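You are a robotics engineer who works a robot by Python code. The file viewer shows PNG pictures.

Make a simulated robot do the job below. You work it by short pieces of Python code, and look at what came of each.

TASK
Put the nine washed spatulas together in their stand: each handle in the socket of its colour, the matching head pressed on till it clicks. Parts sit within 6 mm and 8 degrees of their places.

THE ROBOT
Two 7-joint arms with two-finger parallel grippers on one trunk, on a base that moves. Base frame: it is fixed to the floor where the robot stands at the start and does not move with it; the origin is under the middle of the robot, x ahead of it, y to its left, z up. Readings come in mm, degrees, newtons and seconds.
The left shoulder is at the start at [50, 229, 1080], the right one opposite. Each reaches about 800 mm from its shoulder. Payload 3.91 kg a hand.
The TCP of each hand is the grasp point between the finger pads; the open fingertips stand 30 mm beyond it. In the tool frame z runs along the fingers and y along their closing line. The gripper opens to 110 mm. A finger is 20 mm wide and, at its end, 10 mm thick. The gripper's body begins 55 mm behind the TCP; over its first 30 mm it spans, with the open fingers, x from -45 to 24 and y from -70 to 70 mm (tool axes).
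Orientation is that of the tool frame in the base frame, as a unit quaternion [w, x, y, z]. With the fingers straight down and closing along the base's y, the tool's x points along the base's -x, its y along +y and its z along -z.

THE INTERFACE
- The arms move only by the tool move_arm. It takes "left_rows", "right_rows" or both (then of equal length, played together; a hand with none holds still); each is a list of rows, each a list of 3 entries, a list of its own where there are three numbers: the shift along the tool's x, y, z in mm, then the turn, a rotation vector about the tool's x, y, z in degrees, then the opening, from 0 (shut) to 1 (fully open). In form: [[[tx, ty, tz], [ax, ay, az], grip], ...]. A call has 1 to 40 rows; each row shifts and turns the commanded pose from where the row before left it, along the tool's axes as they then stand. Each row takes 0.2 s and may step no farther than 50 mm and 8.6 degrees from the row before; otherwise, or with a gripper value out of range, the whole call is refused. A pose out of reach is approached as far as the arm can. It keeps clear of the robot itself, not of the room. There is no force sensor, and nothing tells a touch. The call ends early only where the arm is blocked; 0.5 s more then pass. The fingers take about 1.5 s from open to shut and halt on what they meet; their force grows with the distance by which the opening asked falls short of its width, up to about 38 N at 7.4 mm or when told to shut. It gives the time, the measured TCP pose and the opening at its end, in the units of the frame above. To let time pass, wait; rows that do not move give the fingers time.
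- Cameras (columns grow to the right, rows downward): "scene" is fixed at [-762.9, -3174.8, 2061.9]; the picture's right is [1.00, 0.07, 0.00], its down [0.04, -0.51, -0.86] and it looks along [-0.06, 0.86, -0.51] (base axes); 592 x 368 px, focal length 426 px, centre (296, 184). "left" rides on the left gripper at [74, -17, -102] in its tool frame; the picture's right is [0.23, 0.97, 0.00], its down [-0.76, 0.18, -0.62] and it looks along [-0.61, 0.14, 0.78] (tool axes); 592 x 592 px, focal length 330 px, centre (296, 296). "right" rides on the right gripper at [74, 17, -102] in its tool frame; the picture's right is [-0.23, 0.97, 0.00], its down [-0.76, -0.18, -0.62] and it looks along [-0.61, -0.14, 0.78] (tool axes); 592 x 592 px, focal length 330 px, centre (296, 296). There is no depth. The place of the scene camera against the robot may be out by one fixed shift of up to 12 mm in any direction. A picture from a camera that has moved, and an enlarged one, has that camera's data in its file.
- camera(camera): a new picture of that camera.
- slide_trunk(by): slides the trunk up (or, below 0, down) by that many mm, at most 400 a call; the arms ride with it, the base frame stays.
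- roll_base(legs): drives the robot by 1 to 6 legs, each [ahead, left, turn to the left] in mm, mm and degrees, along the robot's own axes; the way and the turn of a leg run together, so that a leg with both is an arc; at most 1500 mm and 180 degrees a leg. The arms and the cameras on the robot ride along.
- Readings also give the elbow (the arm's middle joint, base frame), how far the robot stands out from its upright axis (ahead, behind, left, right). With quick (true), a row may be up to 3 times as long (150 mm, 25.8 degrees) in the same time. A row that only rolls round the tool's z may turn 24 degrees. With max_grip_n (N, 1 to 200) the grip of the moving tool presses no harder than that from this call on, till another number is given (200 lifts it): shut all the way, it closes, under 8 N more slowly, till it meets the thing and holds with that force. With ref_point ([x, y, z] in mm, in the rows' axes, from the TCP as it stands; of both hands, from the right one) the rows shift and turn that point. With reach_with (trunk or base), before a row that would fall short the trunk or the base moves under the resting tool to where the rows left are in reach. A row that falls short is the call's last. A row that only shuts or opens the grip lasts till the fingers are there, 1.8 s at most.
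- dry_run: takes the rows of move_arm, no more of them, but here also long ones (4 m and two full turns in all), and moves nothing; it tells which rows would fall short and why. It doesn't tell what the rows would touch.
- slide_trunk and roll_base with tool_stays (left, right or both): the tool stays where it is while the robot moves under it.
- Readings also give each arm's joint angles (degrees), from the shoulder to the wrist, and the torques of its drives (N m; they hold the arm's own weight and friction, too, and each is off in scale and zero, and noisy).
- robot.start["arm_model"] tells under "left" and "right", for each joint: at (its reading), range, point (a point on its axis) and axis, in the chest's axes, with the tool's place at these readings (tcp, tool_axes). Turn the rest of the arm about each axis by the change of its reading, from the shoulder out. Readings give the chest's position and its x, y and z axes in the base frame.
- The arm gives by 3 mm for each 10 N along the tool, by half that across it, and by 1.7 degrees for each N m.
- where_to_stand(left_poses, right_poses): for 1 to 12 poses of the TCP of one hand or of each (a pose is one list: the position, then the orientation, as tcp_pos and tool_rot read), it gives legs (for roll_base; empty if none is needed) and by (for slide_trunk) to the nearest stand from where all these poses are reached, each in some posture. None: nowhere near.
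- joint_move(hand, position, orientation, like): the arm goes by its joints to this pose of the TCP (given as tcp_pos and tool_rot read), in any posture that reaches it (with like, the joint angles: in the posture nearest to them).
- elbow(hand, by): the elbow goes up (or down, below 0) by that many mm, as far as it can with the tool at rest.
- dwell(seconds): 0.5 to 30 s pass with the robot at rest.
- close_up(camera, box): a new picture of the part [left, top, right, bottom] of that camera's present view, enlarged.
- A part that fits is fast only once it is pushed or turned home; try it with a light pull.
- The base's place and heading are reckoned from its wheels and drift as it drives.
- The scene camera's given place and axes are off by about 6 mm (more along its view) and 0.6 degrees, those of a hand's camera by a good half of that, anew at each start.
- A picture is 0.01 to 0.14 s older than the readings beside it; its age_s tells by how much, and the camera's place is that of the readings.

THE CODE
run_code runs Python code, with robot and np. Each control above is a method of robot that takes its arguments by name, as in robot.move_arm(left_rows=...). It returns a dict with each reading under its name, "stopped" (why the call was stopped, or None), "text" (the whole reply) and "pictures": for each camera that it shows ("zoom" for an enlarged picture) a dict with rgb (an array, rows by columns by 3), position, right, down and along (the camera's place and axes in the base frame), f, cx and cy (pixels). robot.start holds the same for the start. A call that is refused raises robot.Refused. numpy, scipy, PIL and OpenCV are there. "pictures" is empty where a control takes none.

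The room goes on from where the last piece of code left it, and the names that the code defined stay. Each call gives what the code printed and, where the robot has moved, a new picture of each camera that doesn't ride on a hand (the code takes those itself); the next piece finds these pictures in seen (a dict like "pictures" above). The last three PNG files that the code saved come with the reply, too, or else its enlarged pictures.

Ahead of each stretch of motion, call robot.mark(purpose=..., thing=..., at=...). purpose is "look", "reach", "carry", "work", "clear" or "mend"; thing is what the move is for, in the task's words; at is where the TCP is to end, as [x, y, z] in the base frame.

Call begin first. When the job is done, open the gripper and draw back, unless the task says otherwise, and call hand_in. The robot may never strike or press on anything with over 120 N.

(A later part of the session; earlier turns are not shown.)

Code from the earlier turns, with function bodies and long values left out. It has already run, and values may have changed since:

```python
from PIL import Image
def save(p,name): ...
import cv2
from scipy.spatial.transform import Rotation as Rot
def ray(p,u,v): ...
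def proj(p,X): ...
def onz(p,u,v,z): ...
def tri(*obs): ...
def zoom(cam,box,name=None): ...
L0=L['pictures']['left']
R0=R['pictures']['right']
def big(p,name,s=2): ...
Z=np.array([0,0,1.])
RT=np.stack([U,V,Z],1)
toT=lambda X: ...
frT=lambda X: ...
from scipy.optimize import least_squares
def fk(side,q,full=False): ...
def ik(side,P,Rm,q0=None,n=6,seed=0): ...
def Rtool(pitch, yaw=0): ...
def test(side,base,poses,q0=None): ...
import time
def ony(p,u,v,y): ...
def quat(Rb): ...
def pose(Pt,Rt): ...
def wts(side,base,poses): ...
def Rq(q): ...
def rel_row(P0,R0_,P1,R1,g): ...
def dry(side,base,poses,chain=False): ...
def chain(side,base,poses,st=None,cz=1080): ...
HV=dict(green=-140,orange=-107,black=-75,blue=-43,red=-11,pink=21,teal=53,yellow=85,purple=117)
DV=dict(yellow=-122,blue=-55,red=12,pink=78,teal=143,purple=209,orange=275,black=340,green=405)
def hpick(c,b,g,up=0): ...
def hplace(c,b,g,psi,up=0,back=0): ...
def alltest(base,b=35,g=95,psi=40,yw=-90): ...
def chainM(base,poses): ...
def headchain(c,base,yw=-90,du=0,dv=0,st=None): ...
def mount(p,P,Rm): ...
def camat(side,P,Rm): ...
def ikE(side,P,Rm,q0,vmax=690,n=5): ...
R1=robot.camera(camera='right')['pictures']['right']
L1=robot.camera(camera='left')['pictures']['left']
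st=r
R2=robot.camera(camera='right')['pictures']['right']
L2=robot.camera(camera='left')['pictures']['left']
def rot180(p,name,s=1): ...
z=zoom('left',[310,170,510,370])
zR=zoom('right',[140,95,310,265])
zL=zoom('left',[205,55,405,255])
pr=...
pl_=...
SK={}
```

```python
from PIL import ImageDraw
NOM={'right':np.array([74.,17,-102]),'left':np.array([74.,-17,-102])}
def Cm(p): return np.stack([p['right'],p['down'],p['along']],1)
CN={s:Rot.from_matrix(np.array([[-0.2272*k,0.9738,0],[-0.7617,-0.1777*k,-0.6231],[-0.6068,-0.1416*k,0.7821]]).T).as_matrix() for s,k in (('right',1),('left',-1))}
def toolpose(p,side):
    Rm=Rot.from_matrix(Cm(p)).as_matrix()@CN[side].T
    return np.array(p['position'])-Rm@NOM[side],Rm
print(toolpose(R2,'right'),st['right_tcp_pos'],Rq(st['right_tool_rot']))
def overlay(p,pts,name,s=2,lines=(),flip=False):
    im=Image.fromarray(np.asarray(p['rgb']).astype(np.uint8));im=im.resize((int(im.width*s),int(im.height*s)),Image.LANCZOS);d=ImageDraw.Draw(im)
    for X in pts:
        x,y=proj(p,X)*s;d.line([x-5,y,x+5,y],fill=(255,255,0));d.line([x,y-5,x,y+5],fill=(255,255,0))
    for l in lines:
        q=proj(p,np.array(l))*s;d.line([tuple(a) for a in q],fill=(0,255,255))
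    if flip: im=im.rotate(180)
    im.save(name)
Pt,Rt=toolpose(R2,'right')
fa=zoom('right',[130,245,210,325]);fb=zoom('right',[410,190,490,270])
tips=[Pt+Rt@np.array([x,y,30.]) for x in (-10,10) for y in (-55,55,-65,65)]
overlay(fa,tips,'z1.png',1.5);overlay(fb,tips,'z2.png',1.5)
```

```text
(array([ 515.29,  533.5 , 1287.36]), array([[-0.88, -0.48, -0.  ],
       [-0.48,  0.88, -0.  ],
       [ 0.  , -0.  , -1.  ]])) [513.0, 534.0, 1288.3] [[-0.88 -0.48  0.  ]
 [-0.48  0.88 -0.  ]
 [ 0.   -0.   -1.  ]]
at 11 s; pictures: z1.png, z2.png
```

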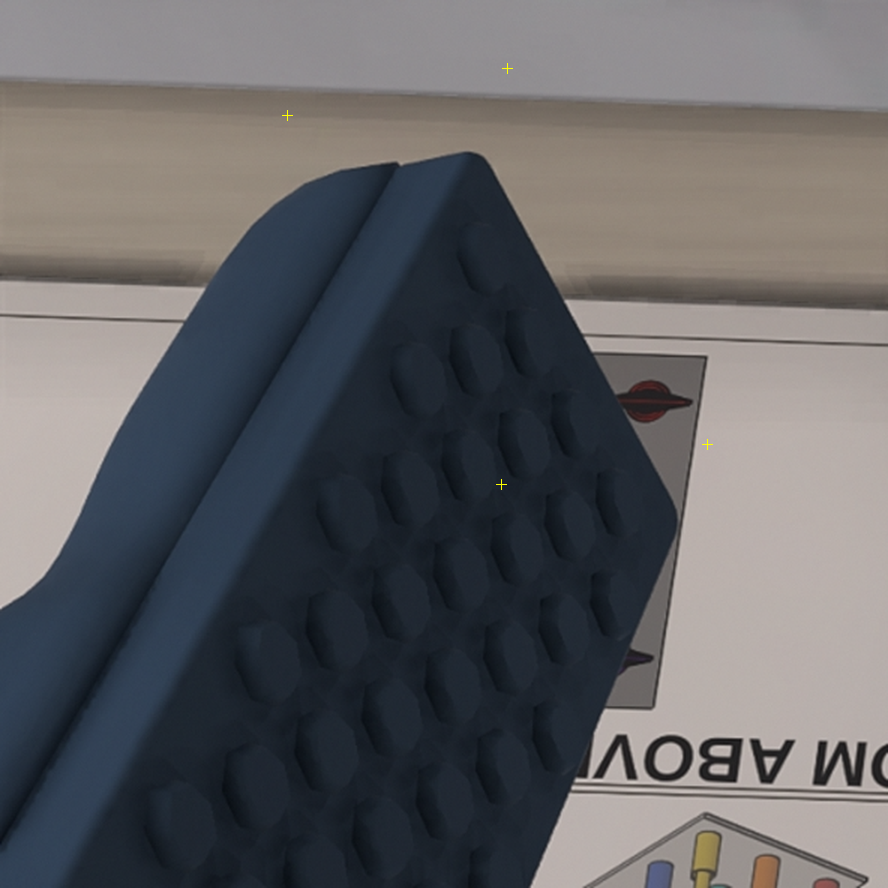

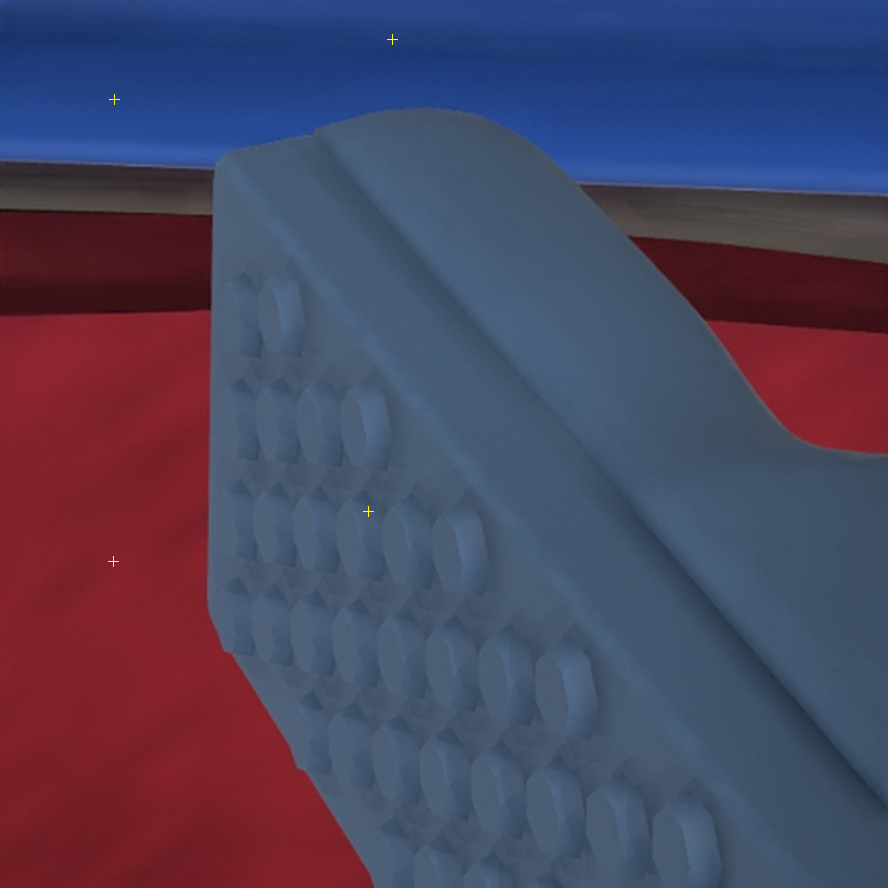

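```python
def cam_from(P,Rm,side,corr,p):
    C=Rm@CN[side]@cv2.Rodrigues(np.radians(corr[3:6]))[0]
    return dict(position=P+Rm@(NOM[side]+corr[:3]),right=C[:,0],down=C[:,1],along=C[:,2],f=p['f'],cx=p['cx'],cy=p['cy'],rgb=p.get('rgb'))
FOBS=[(fa,(1,-1),(481/1.5,148/1.5)),(fa,(-1,-1),(681/1.5,521/1.5)),(fb,(1,1),(216/1.5,155/1.5)),(fb,(-1,1),(207/1.5,612/1.5))]
def fres(corr,hg,tz,hw):
    return np.concatenate([(proj(cam_from(np.zeros(3),np.eye(3),'right',corr,p),[sx*hw,sy*hg,tz])-px)/3 for p,(sx,sy),px in FOBS])
def f(x): return np.r_[fres(x[:6],*x[6:9]),x[:3]/3.5,x[3:6]/0.35,(x[6]-55.7)/0.7,(x[7]-30)/0.7,(x[8]-10)/0.4]
s=least_squares(f,np.r_[np.zeros(6),55.7,30,10]);print(s.x,s.fun[:8]*3,np.sqrt(np.diag(np.linalg.inv(s.jac.T@s.jac))))
CORR=s.x[:6].copy()
for p,key in ((R0,robot.start),(R2,st)):
    print(toolpose(p,'right')[0]-key['right_tcp_pos'])
print(toolpose(R1,'right')[0]-[414.1,37.9,1289.1],toolpose(L0,'left')[0]-robot.start['left_tcp_pos'],toolpose(L1,'left')[0]-[397.8,225.1,1082.6],toolpose(L2,'left')[0]-st['left_tcp_pos'])
def fkw(st,side):
    P,Rm=fk(side,st[side+'_joint angles']);A=np.array(st['chest axes']).T
    return A@P+st['chest position'],A@Rm
print(fkw(st,'right')[0],fkw(st,'left')[0],st['left_tcp_pos'])
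```

```text
[ 0.4  -1.23  4.4   0.11  0.02  0.13 56.21 29.82  9.79] [-0.57  0.7   0.81 -1.35 -0.39 -0.68  0.2   1.15] [1.08 0.95 1.55 0.32 0.31 0.11 0.6  0.69 0.14]
[-1.1  -0.43 -0.07]
[ 2.29 -0.5  -0.94]
[ 0.58 -0.23 -0.84] [ 0.4  -1.11 -0.54] [ 0.75 -1.33  0.05] [ 0.99  0.04 -1.28]
[ 512.63  533.62 1287.93] [ 409.12  689.5  1082.2 ] [409.6, 688.6, 1082.8]
at 11 s; pictures: none, as the robot has not moved
```

```python
def best_pose(st,side,p=None):
    Ps=[np.array(st[side+'_tcp_pos']),fkw(st,side)[0]];Rs=[Rq(st[side+'_tool_rot'])]
    w=[1,0.0]
    if p is not None:
        a,b_=toolpose(p,side);Ps.append(a);Rs.append(b_);w.append(0.5)
    return np.average(Ps,0,w),Rot.from_matrix(np.array(Rs)).mean().as_matrix()
P2,Rm2=best_pose(st,'right',R2)
zh=zoom('right',[0,85,160,245]);save(zh,'z1.png')
zd=zoom('right',[140,0,340,60]);save(zd,'z2.png')
c_=cam_from(P2,Rm2,'right',CORR,zR)
for c in pr: print(c,toT(onz(c_,*pr[c],889)))
print(zh['f'],zd['f'],zd['rgb'].shape)
```

```text
yellow [657.41 227.49 889.  ]
orange [656.72 307.69 889.  ]
red [656.08 387.44 889.  ]
blue [735.7  228.95 889.  ]
teal [735.33 308.54 889.  ]
green [734.53 388.39 889.  ]
black [815.17 229.68 889.  ]
pink [814.45 309.42 889.  ]
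purple [813.78 388.79 889.  ]
1219.6 975.7 (592, 592, 3)
at 11 s; pictures: z1.png, z2.png
```

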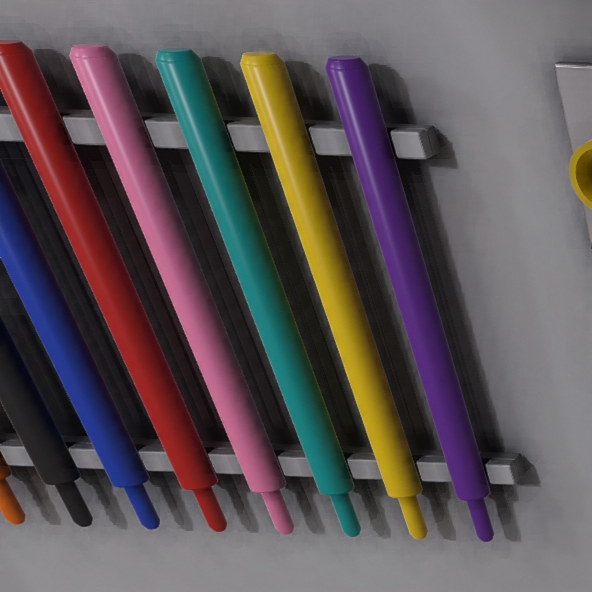

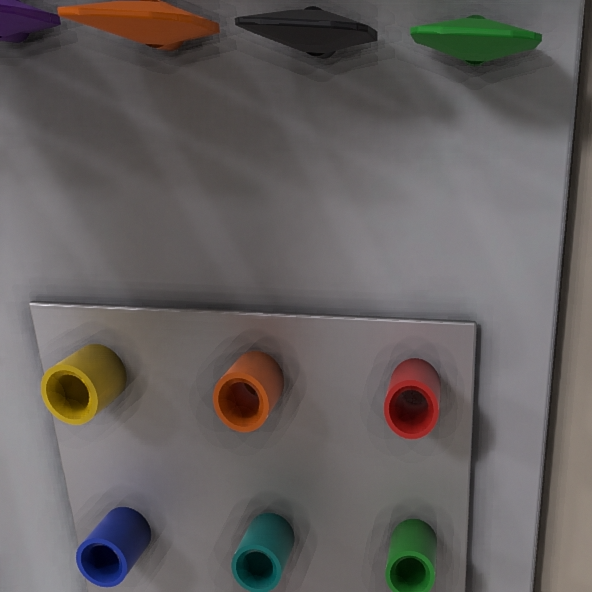

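```python
c_=cam_from(P2,Rm2,'right',CORR,zh)
for c,(a,b_,t) in dict(purple=((344,61),(472,496),(484,540)),yellow=((259,56),(403,494),(417,538)),teal=((175,52),(334,491),(351,536)),pink=((90,48),(265,488),(285,533))).items():
    print(c,toT(onz(c_,*a,845)),toT(onz(c_,*b_,845)),toT(onz(c_,*t,845)))
c_=cam_from(P2,Rm2,'right',CORR,zd)
print('green head',toT(onz(c_,476,39,850)),'black',toT(onz(c_,317,32,850)))
A_=np.array(st['chest axes']).T;Pc=np.array(st['chest position'])
def toC(Pt,Rt): return A_.T@(frT(Pt)-Pc),A_.T@RT@Rt
Rp=Rtool(-35,0.8)
Ph=np.array([627+95,121,845+110])-20*Rp[:,2]
q,e,mg=ik('right',*toC(Ph,Rp),[75,30,-100,60,100,-95,20],n=1);print(q,e,mg)
q0=np.array(st['right_joint angles'])
path=np.array([toT(A_@fk('right',q0+(q-q0)*t)[0]+Pc) for t in np.linspace(0,1,11)]);print(path)
```

```text
purple [630.03 120.13 845.  ] [810.7  121.14 845.  ] [833.92 120.8  845.  ]
yellow [629.96  88.06 845.  ] [811.29  88.57 845.  ] [834.45  88.4  845.  ]
teal [630.2   56.37 845.  ] [811.36  56.24 845.  ] [834.96  56.57 845.  ]
pink [630.47  24.42 845.  ] [811.43  24.03 845.  ] [834.91  25.   845.  ]
green head [519.99 410.34 850.  ] black [521.08 344.23 850.  ]
[  81.63   40.38 -104.71   67.7   114.87  -95.54   39.91] 0.0032179114034956682 19.459213652548456
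[[ 615.61  410.55 1287.93]
 [ 584.21  452.41 1283.23]
 [ 580.71  491.4  1313.77]
 [ 627.26  518.64 1354.07]
 [ 720.93  521.46 1369.69]
 [ 832.74  490.02 1335.62]
 [ 920.75  424.38 1250.25]
 [ 950.71  336.89 1137.18]
 [ 913.29  247.42 1034.04]
 [ 828.23  173.52  974.2 ]
 [ 733.47  121.15  971.37]]
at 11 s; pictures: none, as the robot has not moved
```

```python
fl=lambda a:[float(x) for x in a]
robot.mark(purpose='reach',thing='purple handle',at=fl(frT(Ph)))
try:
    r=robot.joint_move(hand='right',position=fl(frT(Ph)),orientation=fl(quat(RT@Rp)),like=fl(q));print(r['text']);st=r
    R3=robot.camera(camera='right')['pictures']['right'];save(R3,'r.png')
    L3=robot.camera(camera='left')['pictures']['left'];rot180(L3,'l.png')
except robot.Refused as e: print('refused',e)
```

```text
time: 17.4
left_tcp_pos: [409.1, 689.1, 1082.7]
left_tool_rot: [0.356, 0.371, 0.843, -0.157]
left_gripper_width: 110.2
left_joint angles: [13.6, 36.3, 4.6, 118.7, 83.6, -98.4, -42.7]
left_joint torques: [7.84, 5.48, 3.69, 2.95, 0.44, 0.51, 0.06]
left_elbow: [80.2, 726.6, 1036.5]
right_tcp_pos: [688.7, 276.0, 970.6]
right_tool_rot: [-0.299, -0.112, 0.947, -0.034]
right_gripper_width: 109.6
right_joint angles: [79.2, 40.9, -100.4, 68.1, 112.1, -97.1, 40.7]
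right_joint torques: [17.72, 1.05, 6.99, 0.24, 0.15, -0.5, 0.06]
right_elbow: [625.5, 76.1, 1228.0]
trunk travel left (down, up): [-496.0, 7.0]
robot x, y, heading: [168.4, 304.1, 28.8]
stands out: [607.0, 295.0, 481.0, 481.0]
chest position: [166.9, 301.7, 1277.0]
chest axes: [[0.8781, 0.4785, 0.0001], [-0.4785, 0.8781, -0.0001], [-0.0001, 0.0, 1.0]]
at 17 s; pictures: scene, r.png, l.png
```

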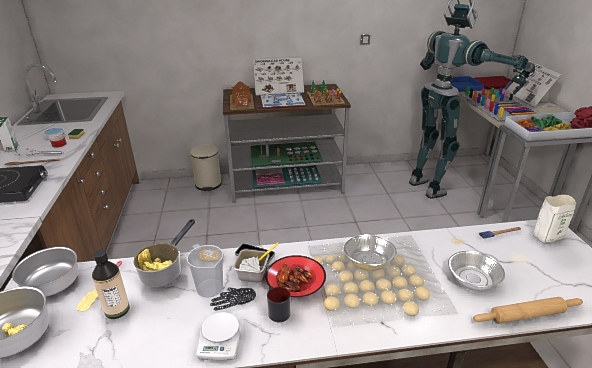

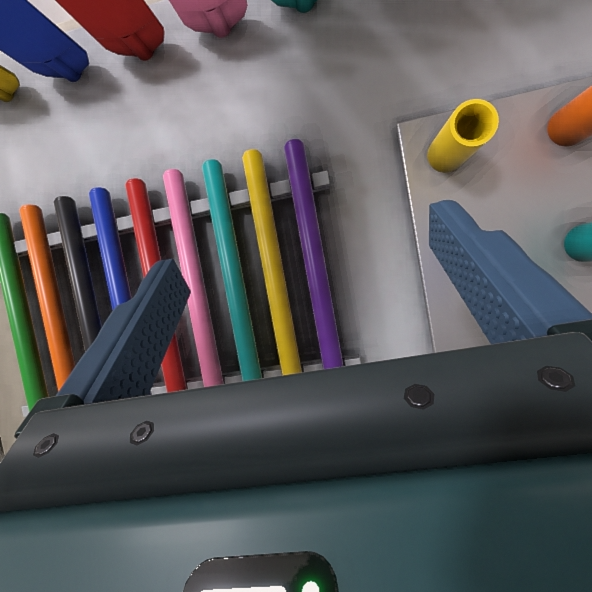

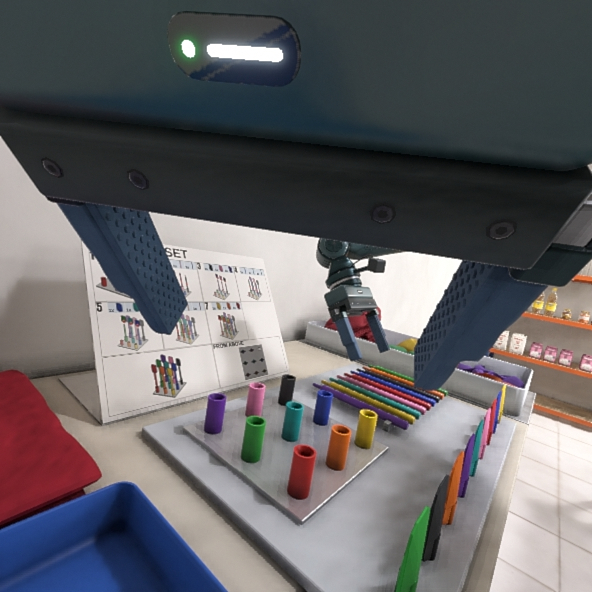

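```python
HUE=dict(purple=(255,295),pink=(315,348),red=(350,372),orange=(14,34),yellow=(40,62),green=(95,150),teal=(165,192),blue=(218,245))
def cmask(p,c):
    k='_m'+c
    if k in p: return p[k]
    im=cv2.GaussianBlur(np.asarray(p['rgb']).astype(np.float32)/255,(0,0),0.8)
    hsv=cv2.cvtColor(im,cv2.COLOR_RGB2HSV);h,s,v=hsv[...,0],hsv[...,1],hsv[...,2]
    if c=='black': m=(v<0.23)&(s<0.35)
    else:
        lo,hi=HUE[c];m=(((h-lo)%360)<=(hi-lo))&(s>(0.27 if c=='pink' else 0.5))&(v>0.08)
    m=cv2.morphologyEx(m.astype(np.uint8),cv2.MORPH_CLOSE,np.ones((3,3),np.uint8))
    p[k]=m;return m
from scipy.ndimage import map_coordinates
def ring(r,z,n=48):
    a=np.arange(n)*2*np.pi/n;return np.stack([r*np.cos(a),r*np.sin(a),np.full(n,z)],1)
def rodr(v): return cv2.Rodrigues(np.radians(np.asarray(v,float)))[0]
PAR={};PRI={}
def setp(n,v,sig,prior=None):
    PAR[n]=np.array(v,float);PRI[n]=(np.array(v if prior is None else prior,float),np.broadcast_to(np.array(sig,float),PAR[n].shape).copy())
POSE={}
def addpose(k,st,p,side='right'):
    P,Rm=best_pose(st,side,p);POSE[k]=(toT(P),RT.T@Rm,side)
    setp('p'+k,np.zeros(6),[.45,.45,.45,.07,.07,.07])
def tool(k,X=None):
    X=X or PAR;P,Rm,side=POSE[k];d=X['p'+k];return P+d[:3],rodr(d[3:])@Rm
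def camv(k,p,X=None):
    X=X or PAR;P,Rm=tool(k,X);side=POSE[k][2];return cam_from(P,Rm,side,X['m'+side],p)
setp('mright',CORR,[3.5,3.5,3.5,.35,.35,.35],np.zeros(6));setp('mleft',np.zeros(6),[3.5,3.5,3.5,.35,.35,.35])
setp('fing',[55.7,30,10],[.7,.7,.4])
setp('stand',[736,308.5,886,0.7],[10,10,10,3]);setp('sgeo',[80,12.8,50],[.3,1,3])
GRID=dict(purple=(1,1),pink=(1,0),black=(1,-1),green=(0,1),teal=(0,0),blue=(0,-1),red=(-1,1),orange=(-1,0),yellow=(-1,-1))
def mouth(c,X=None):
    X=X or PAR;s=X['stand'];return s[:3]+rodr([0,0,s[3]])@np.array([*GRID[c],0.])*X['sgeo'][0]
def sock(c):
    def g(X): r,h=X['sgeo'][1:];return mouth(c,X)+np.vstack([ring(r,0),ring(r,-h)])
    return g
setp('hgeo',[7,183,4,20,2.5],[.5,5,.5,3,.7])
def hlocal(X,part):
    r,Lh,r2,L2_,ch=X['hgeo']
    if part=='body': return np.vstack([ring(r-ch*0.7,0),ring(r,ch),ring(r,Lh)])
    return np.vstack([ring(r2,Lh),ring(r2,Lh+L2_-2.5),ring(r2-1.5,Lh+L2_)])
def lying(c,part='body'):
    def g(X):
        h=X['h'+c];return np.array([h[0],h[1],X['rackz'][0]])+hlocal(X,part)@(rodr([0,0,h[2]])@rodr([0,90,0])).T
    return g
setp('rackz',[845],[5])
for c in HV: setp('h'+c,[630,120.3-32*list(HV)[::-1].index(c),0],[3,2,1])
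def corresp(k,p,c,g,R=14,step=6,keep=None):
    cam=camv(k,p);q=proj(cam,g(PAR));idx=cv2.convexHull(q.astype(np.float32),returnPoints=False).ravel()
    ctr=q[idx].mean(0);m=cmask(p,c);H,W=m.shape;im=np.asarray(p['rgb']).astype(np.float32)
    out=[];acc=0;ts=np.arange(-R-5,R+5.01,.5);X3=g(PAR);dep=(X3-cam['position'])@cam['along']
    for i,j in zip(idx,np.roll(idx,-1)):
        e=q[j]-q[i];l=np.linalg.norm(e)
        if l<1e-6: continue
        n=np.array([e[1],-e[0]])/l
        if n@(q[i]-ctr)<0: n=-n
        while acc<l:
            a=acc/l;acc+=step;x=q[i]+a*e;a3=a/dep[j]/(a/dep[j]+(1-a)/dep[i])
            if keep and not keep(X3[i]*(1-a3)+X3[j]*a3,n): continue
            s=x+ts[:,None]*n
            if s.min()<1 or s[:,0].max()>W-2 or s[:,1].max()>H-2: continue
            co=[s[:,1]-.5,s[:,0]-.5];mm=map_coordinates(m,co,order=0)
            cr=[t for t in range(9,len(ts)-10) if mm[t] and not mm[t+1] and mm[t-7:t+1].mean()>.7 and mm[t+1:t+9].mean()<.3]
            if not cr: continue
            t=min(cr,key=lambda t:abs(ts[t]))
            pr_=np.stack([map_coordinates(im[...,ch],co,order=1) for ch in range(3)],1)
            gm=np.linalg.norm(pr_[2:]-pr_[:-2],axis=1);w=gm[t-6:t+5]**2
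            t0=(w*ts[t-5:t+6]).sum()/max(w.sum(),1e-6)
            out.append((i,j,a3,n[0],n[1],n@x+t0))
        acc-=l
    return np.array(out).reshape(-1,6)
def resid(o,X):
    k,p,c,g,co=o['k'],o['p'],o['c'],o['g'],o['co']
    if len(co)==0: return np.zeros(0)
    X3=g(X);i,j=co[:,0].astype(int),co[:,1].astype(int);P=X3[i]*(1-co[:,2:3])+X3[j]*co[:,2:3]
    return (proj(camv(k,p,X),P)*co[:,3:5]).sum(1)-co[:,5]
def solve(obs,names,Rs=(25,10,5),extra=None,rematch=None,verbose=True):
    sl={};n=0
    for a in names: sl[a]=slice(n,n+len(PAR[a]));n+=len(PAR[a])
    def unp(x): X=dict(PAR);X.update({a:x[sl[a]] for a in names});return X
    for R in Rs:
        for o in (obs if rematch is None else rematch): o['co']=corresp(o['k'],o['p'],o['c'],o['g'],R,keep=o.get('keep'))
        sc=max(R/5,1.0)
        def f(x):
            X=unp(x);r=[]
            for o in obs:
                e=resid(o,X);e=np.sign(e)*sc*np.sqrt(np.log1p((e/sc)**2)) if True else e
                r.append(e/(0.8*np.sqrt(max(len(e),6)/6)))
            r+=[(X[a]-PRI[a][0])/PRI[a][1] for a in names]
            if extra: r.append(extra(X))
            return np.concatenate(r)
        s=least_squares(f,np.concatenate([PAR[a] for a in names]),x_scale='jac',max_nfev=15)
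        PAR.update({a:s.x[sl[a]].copy() for a in names})
    sd=np.sqrt(np.diag(np.linalg.pinv(s.jac.T@s.jac)))
    if verbose:
        for a in names: print(a,PAR[a],'+-',sd[sl[a]])
        print([(o['k'],o['c'],len(o['co']),round(float(np.median(np.abs(resid(o,PAR)))),1) if len(o['co']) else None) for o in (obs if rematch is None else rematch)])
def show(obs,p,name,s=1.5,flip=False):
    im=Image.fromarray(np.asarray(p['rgb']).astype(np.uint8));im=im.resize((int(im.width*s),int(im.height*s)),Image.LANCZOS);d=ImageDraw.Draw(im)
    for o in obs:
        if o['p'] is p:
            q=proj(camv(o['k'],p),o['g'](PAR));h=cv2.convexHull(q.astype(np.float32)).reshape(-1,2)*s
            d.line([tuple(a) for a in h]+[tuple(h[0])],fill=(255,255,255))
    (im.rotate(180) if flip else im).save(name)
fingx=lambda X:fres(X['mright'],*X['fing'])
POSE['R2']=(toT(P2),RT.T@Rm2,'right');setp('pR2',np.zeros(6),[.45,.45,.45,.07,.07,.07])
addpose('R3',st,R3);addpose('L',st,L3,'left')
z3a=zoom('right',[190,130,400,340]);z3b=zoom('right',[392,80,592,280]);z3c=zoom('right',[0,160,220,380])
OBS=[dict(k='R2',p=zR,c=c,g=sock(c)) for c in GRID]+[dict(k='L',p=zL,c=c,g=sock(c)) for c in GRID]+[dict(k='R3',p=z3b,c=c,g=sock(c)) for c in ('yellow','orange')]
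for c in ('purple','yellow','teal','pink'):
    OBS+=[dict(k='R2',p=zh,c=c,g=lying(c)),dict(k='R2',p=zh,c=c,g=lying(c,'tip'))]
for c in ('purple','yellow','teal'): OBS+=[dict(k='R3',p=z3a,c=c,g=lying(c))]
t=time.time()
solve(OBS,['mright','mleft','fing','stand','sgeo','hgeo','rackz','hpurple','hyellow','hteal','hpink','pR2','pR3'],Rs=(30,14,6),extra=fingx);print(time.time()-t)
show(OBS,zL,'z1.png');show(OBS,z3b,'z2.png');show(OBS,zh,'z3.png')
```

```text
mright [ 0.34 -0.65  4.16  0.11 -0.17  0.11] +- [0.69 0.29 0.97 0.11 0.09 0.07]
mleft [ 1.44 -2.28 -2.98  0.08  0.16  0.06] +- [1.22 1.16 1.17 0.1  0.11 0.1 ]
fing [56.28 29.72  9.79] +- [0.43 0.66 0.12]
stand [736.54 306.35 888.47   0.44] +- [0.63 0.43 1.18 0.1 ]
sgeo [80.12 12.79 50.17] +- [0.13 0.05 0.24]
hgeo [  7.16 179.75   3.77  23.43   2.49] +- [0.06 0.95 0.08 0.86 0.5 ]
rackz [848.15] +- [1.32]
hpurple [628.72 119.6    0.46] +- [0.7  0.47 0.13]
hyellow [628.86  87.53   0.43] +- [0.69 0.51 0.12]
hteal [629.21  55.55   0.46] +- [0.69 0.58 0.13]
hpink [629.28  23.67   0.39] +- [0.78 0.65 0.16]
pR2 [-0.01 -0.19 -0.04 -0.03 -0.01 -0.03] +- [0.43 0.42 0.42 0.06 0.07 0.06]
pR3 [ 0.16  0.31 -0.01  0.04  0.01 -0.01] +- [0.41 0.38 0.42 0.06 0.07 0.06]
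[('R2', 'purple', 34, 0.2), ('R2', 'pink', 42, 0.3), ('R2', 'black', 44, 0.2), ('R2', 'green', 29, 0.1), ('R2', 'teal', 35, 0.2), ('R2', 'blue', 40, 0.1), ('R2', 'red', 35, 0.2), ('R2', 'orange', 46, 0.3), ('R2', 'yellow', 50, 0.2), ('L', 'purple', 53, 0.5), ('L', 'pink', 43, 0.3), ('L', 'black', 38, 0.1), ('L', 'green', 59, 0.7), ('L', 'teal', 51, 0.3), ('L', 'blue', 47, 0.2), ('L', 'red', 70, 0.2), ('L', 'orange', 59, 0.2), ('L', 'yellow', 52, 0.2), ('R3', 'yellow', 108, 0.5), ('R3', 'orange', 56, 0.3), ('R2', 'purple', 162, 0.4), ('R2', 'purple', 19, 0.3), ('R2', 'yellow', 164, 0.4), ('R2', 'yellow', 18, 0.1), ('R2', 'teal', 113, 0.5), ('R2', 'teal', 19, 0.2), ('R2', 'pink', 147, 0.9), ('R2', 'pink', 19, 0.3), ('R3', 'purple', 195, 0.5), ('R3', 'yellow', 186, 0.3), ('R3', 'teal', 136, 0.5)]
25.137725114822388
at 17 s; pictures: z1.png, z2.png, z3.png
```

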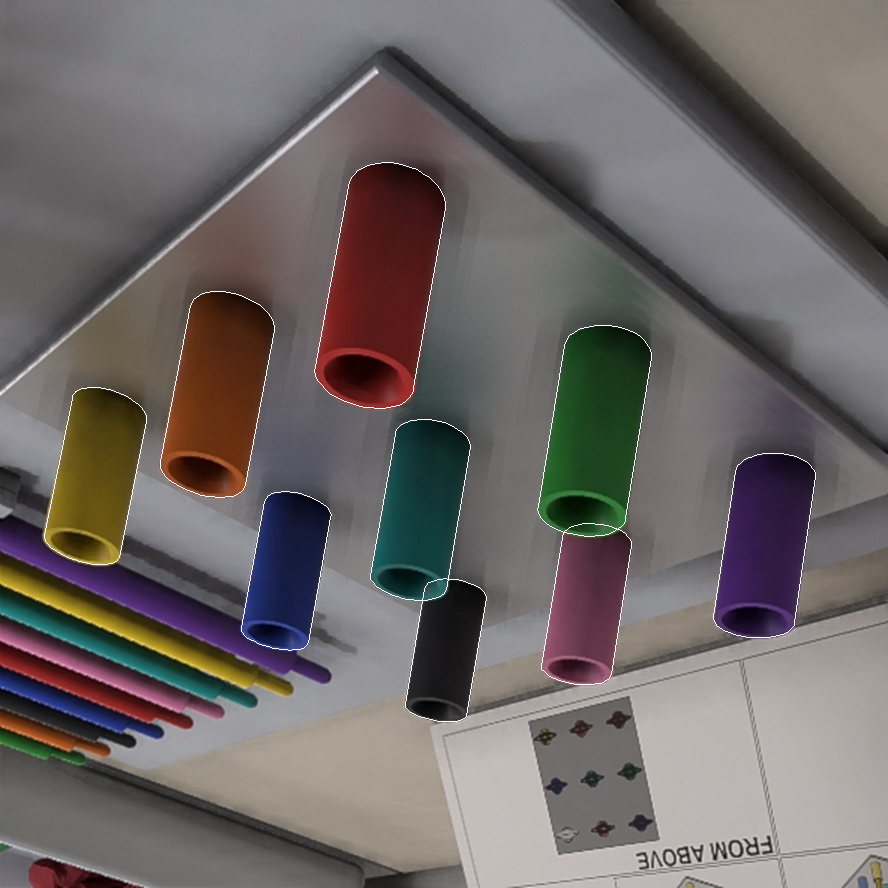

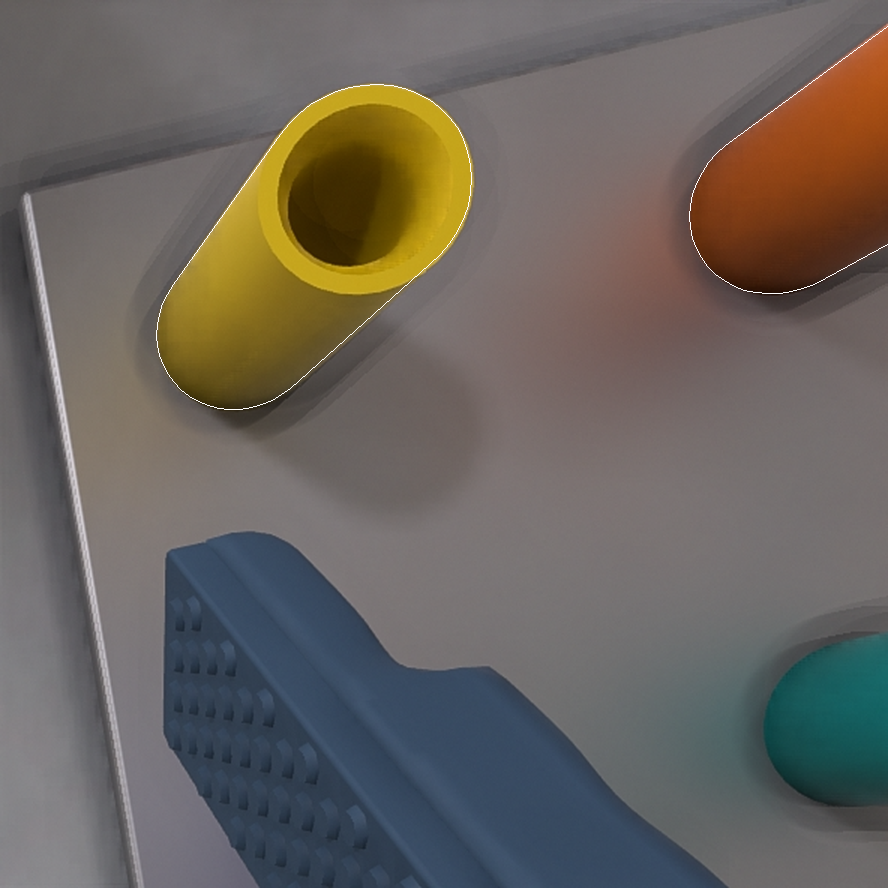

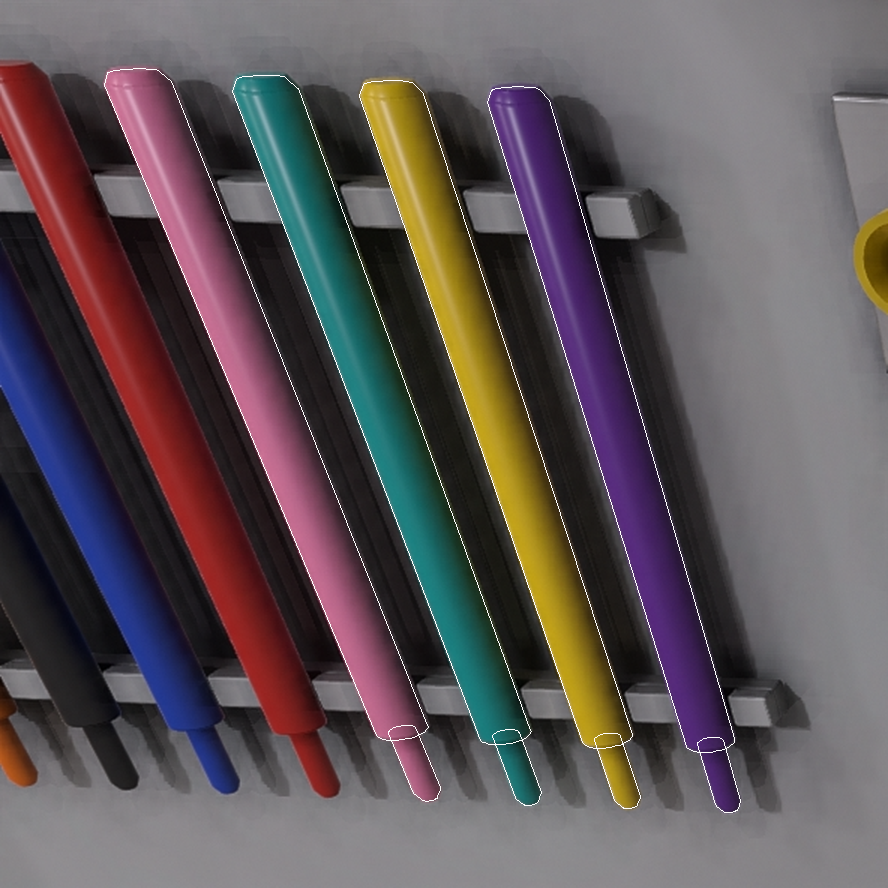

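```python
za=zoom('left',[400,120,470,190],'z1.png')
zb=zoom('left',[190,195,300,305]);zb2=zoom('left',[200,230,290,370]);rot180(zb2,'z2.png',1.5)
big(R2,'z3.png',2)
```

```text
at 17 s; pictures: z1.png, z2.png, z3.png
```

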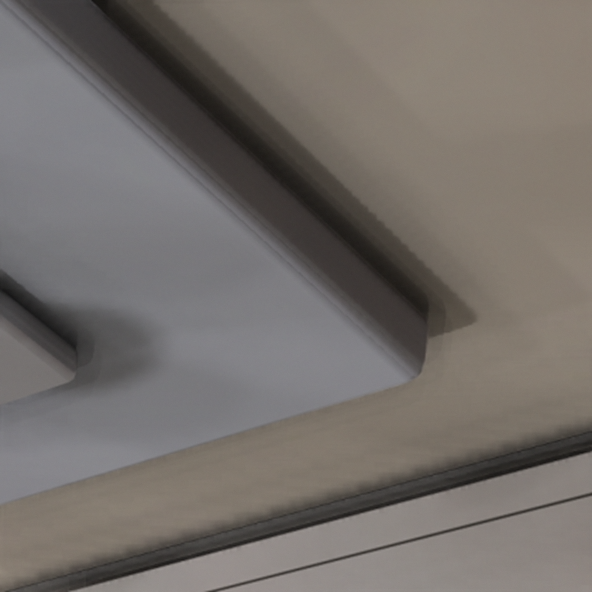

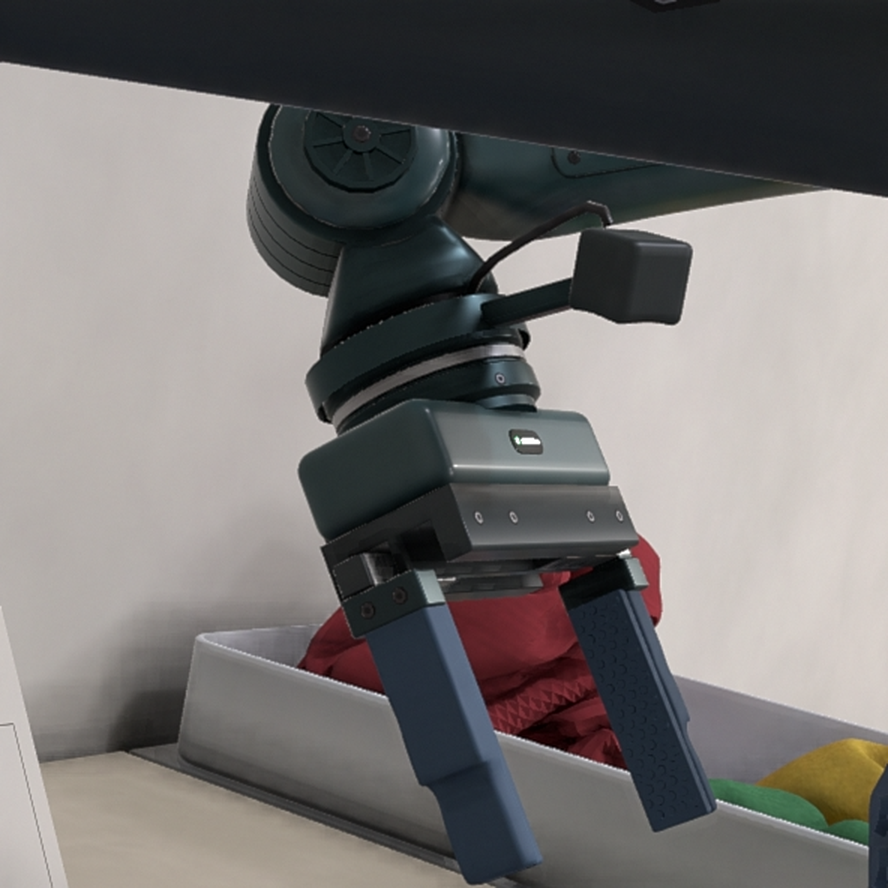

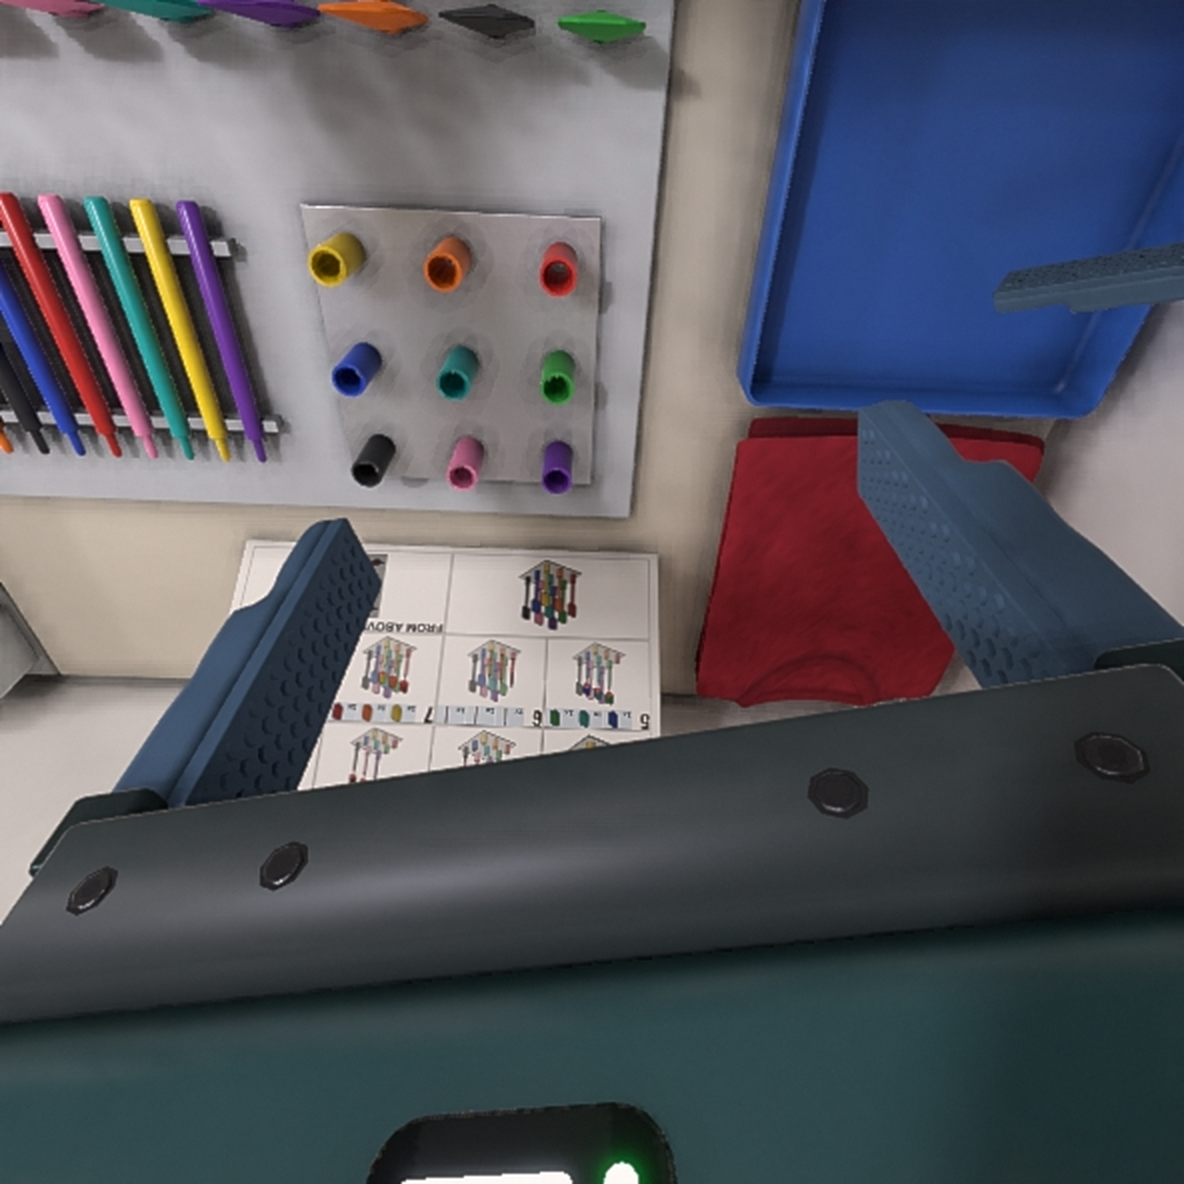

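```python
print('mat corner',tri((camv('L',za),421,378),(camv('R2',R2),315.2,258.4)))
print('plate corner',tri((camv('L',za),76,378),(camv('R2',zR),541,510)))
cl=camv('L',za);X_,_=tri((cl,76,378),(camv('R2',zR),541,510))
for dz in (3,4,5,6): print(dz,proj(cl,X_-[0,0,dz]))
# ---- motion helpers (table frame) ----
CMD=[Ph.copy(),Rp.copy()];GR=[1.0]
print('cmd vs measured',CMD[0],tool('R3')[0],Rot.from_matrix(tool('R3')[1]@CMD[1].T).as_rotvec(degrees=True))
from scipy.spatial.transform import Slerp
from scipy.interpolate import PchipInterpolator
def plan(wps,start=None,smax=40,amax=7.5,g0=None,blend=True):
    """wps: list of (P,R,grip[,step]); returns rows, end pose; corners are rounded"""
    P0,R0_=start or CMD;g=GR[0] if g0 is None else g0
    Ps=[np.array(P0,float)];Rs=[R0_];gs=[g];T=[0.]
    for w in wps:
        P,Rm,gg=w[:3];sm=w[3] if len(w)>3 else smax
        a=np.degrees(Rot.from_matrix(Rs[-1].T@Rm).magnitude())
        T.append(T[-1]+max(1,np.ceil(max(np.linalg.norm(P-Ps[-1])/sm,a/amax)-1e-6)));Ps.append(np.array(P,float));Rs.append(Rm);gs.append(gg)
    t=np.arange(0,T[-1]+.5);Pi=np.stack([np.interp(t,T,np.array(Ps)[:,i]) for i in range(3)],1)
    Ri=Slerp(T,Rot.from_matrix(np.array(Rs)))(t).as_matrix();gi=np.interp(t,T,gs)
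    rows=[rel_row(Pi[i],Ri[i],Pi[i+1],Ri[i+1],gi[i+1]) for i in range(len(t)-1)]
    return rows,Pi,Ri
def dryw(wps):
    P0,R0_=CMD;rows=[]
    for w in wps: rows.append(rel_row(P0,R0_,w[0],w[1],1));P0,R0_=w[0],w[1]
    return robot.dry_run(right_rows=rows)['text'].replace('\n',' ')
BETA=35;MATZ=833.5
def pickpose(c,g=97,up=0,b=BETA):
    h=PAR['h'+c];Rm=Rtool(-b,h[2]);d=rodr([0,0,h[2]])@np.array([1.,0,0])
    zt=(MATZ+3.2+30*np.cos(np.radians(b))+10*np.sin(np.radians(b))-PAR['rackz'][0])/np.cos(np.radians(b))
    return np.array([h[0],h[1],PAR['rackz'][0]+up])+d*g-zt*Rm[:,2],Rm
def inhand_nom(c,g=97,b=BETA):
    P,Rm=pickpose(c,g,0,b);h=PAR['h'+c]
    return Rm.T@(np.array([h[0],h[1],PAR['rackz'][0]])-P),Rm.T@rodr([0,0,h[2]])@np.array([1.,0,0])
def placepose(c,e,ax,psi,dz):
    # tool pose that holds the handle upright with its foot dz above the socket's mouth
    R1_=Rtool(90-BETA,psi);a=R1_@ax;v=np.cross(a,Z);R1_=rodr(v/max(np.linalg.norm(v),1e-9)*np.degrees(np.arcsin(np.linalg.norm(v))))@R1_
    return mouth(c)+[0,0,dz]-R1_@e,R1_
for c in GRID:
    e,ax=inhand_nom(c)
    for psi in (25,40,55):
        t=dryw([pickpose(c,up=50),pickpose(c),pickpose(c,up=60),placepose(c,e,ax,psi,30),placepose(c,e,ax,psi,-50),placepose(c,e,ax,psi,10),pickpose('pink',up=100)])
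        if 'every' not in t: print(c,psi,t[28:150])
print(e,ax)
```

```text
mat corner (array([882.39, 457.78, 833.53]), [array([1.5, 0.9]), array([-0.1, -0.1])])
plate corner (array([844.37, 417.34, 838.57]), [array([-0.5, -0.3]), array([0.1, 0.2])])
3 [ 77.69 361.09]
4 [ 78.43 355.56]
5 [ 79.16 350.03]
6 [ 79.89 344.5 ]
cmd vs measured [733.47 121.16 971.38] [732.75 121.37 970.92] [0.11 0.03 0.25]
[79.46 -0.   78.66] [-0.82 -0.   -0.57]
at 17 s; pictures: scene
```

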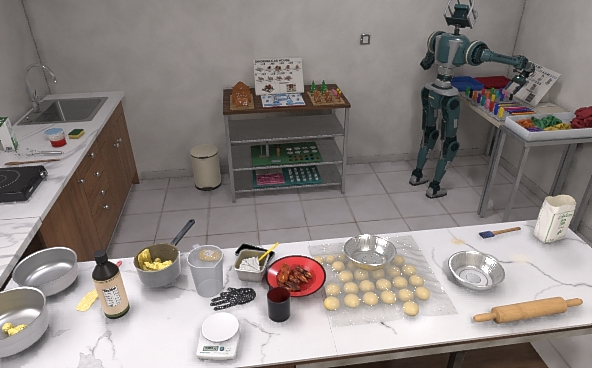

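```python
for c in GRID:
    su,sv=mouth(c)[:2];dv=DV[c]+4;yw=90.4
    t=dryw([(np.array(a,float),Rtool(0,yw)) for a in ([620,dv*0.7+60,1020],[522,dv,953],[522,dv,877],[522,dv,917],[580,max(dv,100),1000],[su-80,sv,1120],[su,sv,1110],[su,sv,1065],[su,sv,1145])])
    print(c,t[:140])
LOG=[]
def go(wps,**kw):
    global st
    rows,Pi,Ri=plan(wps);assert len(rows)<=40,len(rows)
    r=robot.move_arm(right_rows=rows,**kw);st=r
    CMD[0],CMD[1]=Pi[-1].copy(),Ri[-1].copy();GR[0]=rows[-1][2]
    P=toT(r['right_tcp_pos']);Rm=RT.T@Rq(r['right_tool_rot'])
    dP=P-CMD[0];dR=Rot.from_matrix(Rm@CMD[1].T).as_rotvec(degrees=True);LOG.append((r['time'],CMD[0].copy(),CMD[1].copy(),dP,dR,r['right_joint angles'],r['right_joint torques']))
    print('t',r['time'],'rows',len(rows),'stop',r['stopped'],'tcp',P,'err',dP,dR,'w',r['right_gripper_width'],'q',np.round(r['right_joint angles']),'elb',np.round(toT(r['right_elbow'])))
    if r['stopped'] or np.linalg.norm(dP)>6: print(r['text']);raise RuntimeError('move fell short')
    return r
def mark(purpose,thing,P): robot.mark(purpose=purpose,thing=thing,at=fl(frT(P)))
def snap(k):
    p=robot.camera(camera='right')['pictures']['right'];addpose(k,st,p);return p
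P,Rm=pickpose('purple',up=30)
mark('reach','purple handle',pickpose('purple')[0])
go([(P,Rm,0.2,14)])
R4=snap('R4');z4=zoom('right',[170,20,450,300]);
o4=[dict(k='R4',p=z4,c=c,g=lying(c)) for c in ('purple','yellow','teal')]
solve(o4,['pR4'],Rs=(14,6));show(o4,z4,'z1.png')
Pt,Rt=tool('R4');print('tool',Pt,'want',P,Rot.from_matrix(Rt@Rm.T).as_rotvec(degrees=True))
```

```text
purple every row is in reach
pink right hand would fall short: row 2 (row 2: joint 4 at its end (1 is at the shoulder); short by 5.0 mm and 0.0 degrees; another posture of th
black every row is in reach
green every row is in reach
teal every row is in reach
blue every row is in reach
red every row is in reach
orange every row is in reach
yellow every row is in reach
t 19.0 rows 6 stop None tcp [738.04 121.44 897.9 ] err [-0.89  0.96  0.89] [-0.02 -0.21  0.09] w 22.2 q [  71.   35. -100.   56.  109.  -92.   34.] elb [ 627.  -31. 1185.]
pR4 [-0.05  0.47 -0.41  0.03 -0.01 -0.03] +- [0.28 0.13 0.3  0.07 0.07 0.06]
[('R4', 'purple', 169, 1.1), ('R4', 'yellow', 132, 0.4), ('R4', 'teal', 16, 4.8)]
tool [737.96 121.48 897.02] want [738.92 120.49 897.01] [ 0.06 -0.15  0.07]
at 19 s; pictures: scene, z1.png
```

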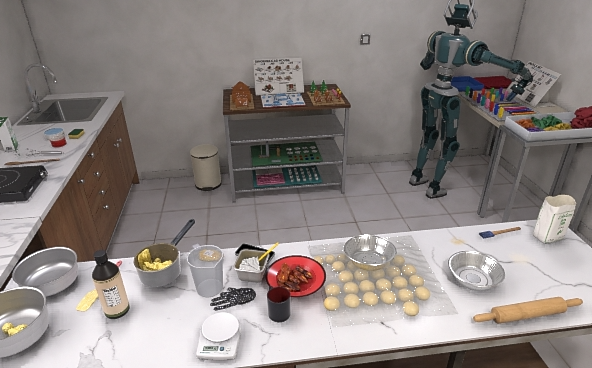

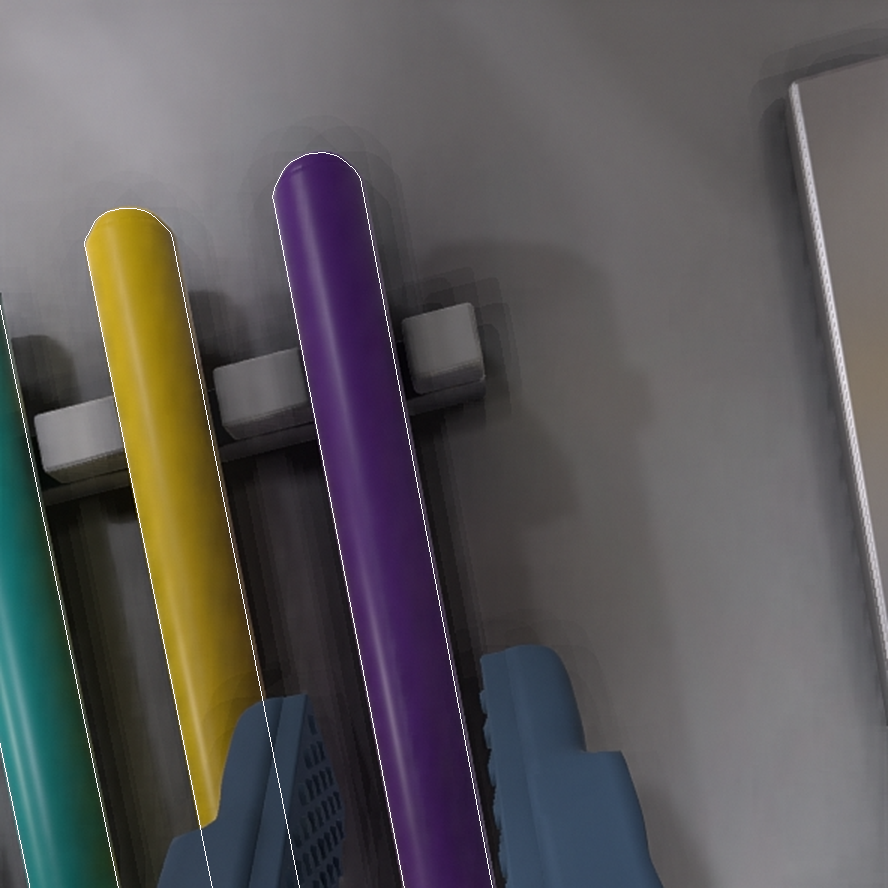

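```python
BIAS=tool('R4')[0]-CMD[0]
P,Rm=pickpose('purple')
go([(P-BIAS,Rm,0.2,12)])
go([(P-BIAS,Rm,0.0)])
mark('carry','purple handle',placepose('purple',*inhand_nom('purple'),40,-50)[0])
go([(P-BIAS+[0,0,12],Rm,0,12),(P-BIAS+[0,0,60],Rm,0,25)])
R5=snap('R5');z5=zoom('right',[170,20,450,300]);save(R5,'r.png');save(z5,'z1.png')
zl5=zoom('left',[190,170,310,290]);rot180(zl5,'z2.png')
```

```text
t 20.0 rows 3 stop None tcp [739.11 121.21 868.  ] err [-0.77  1.72  0.99] [ 0.09 -0.22  0.06] w 22.2 q [  68.   32. -100.   50.  108.  -91.   31.] elb [ 623.  -16. 1166.]
t 20.5 rows 1 stop None tcp [739.15 121.4  868.  ] err [-0.73  1.91  0.99] [ 0.09 -0.22  0.06] w 13.5 q [  68.   32. -100.   50.  108.  -91.   31.] elb [ 623.  -16. 1166.]
t 21.5 rows 3 stop None tcp [739.69 117.8  927.7 ] err [-0.19 -1.69  0.69] [ 0.02 -0.21  0.2 ] w 13.5 q [  74.   37. -100.   60.  110.  -94.   36.] elb [ 622.  -42. 1202.]
at 22 s; pictures: scene, r.png, z1.png, z2.png
```

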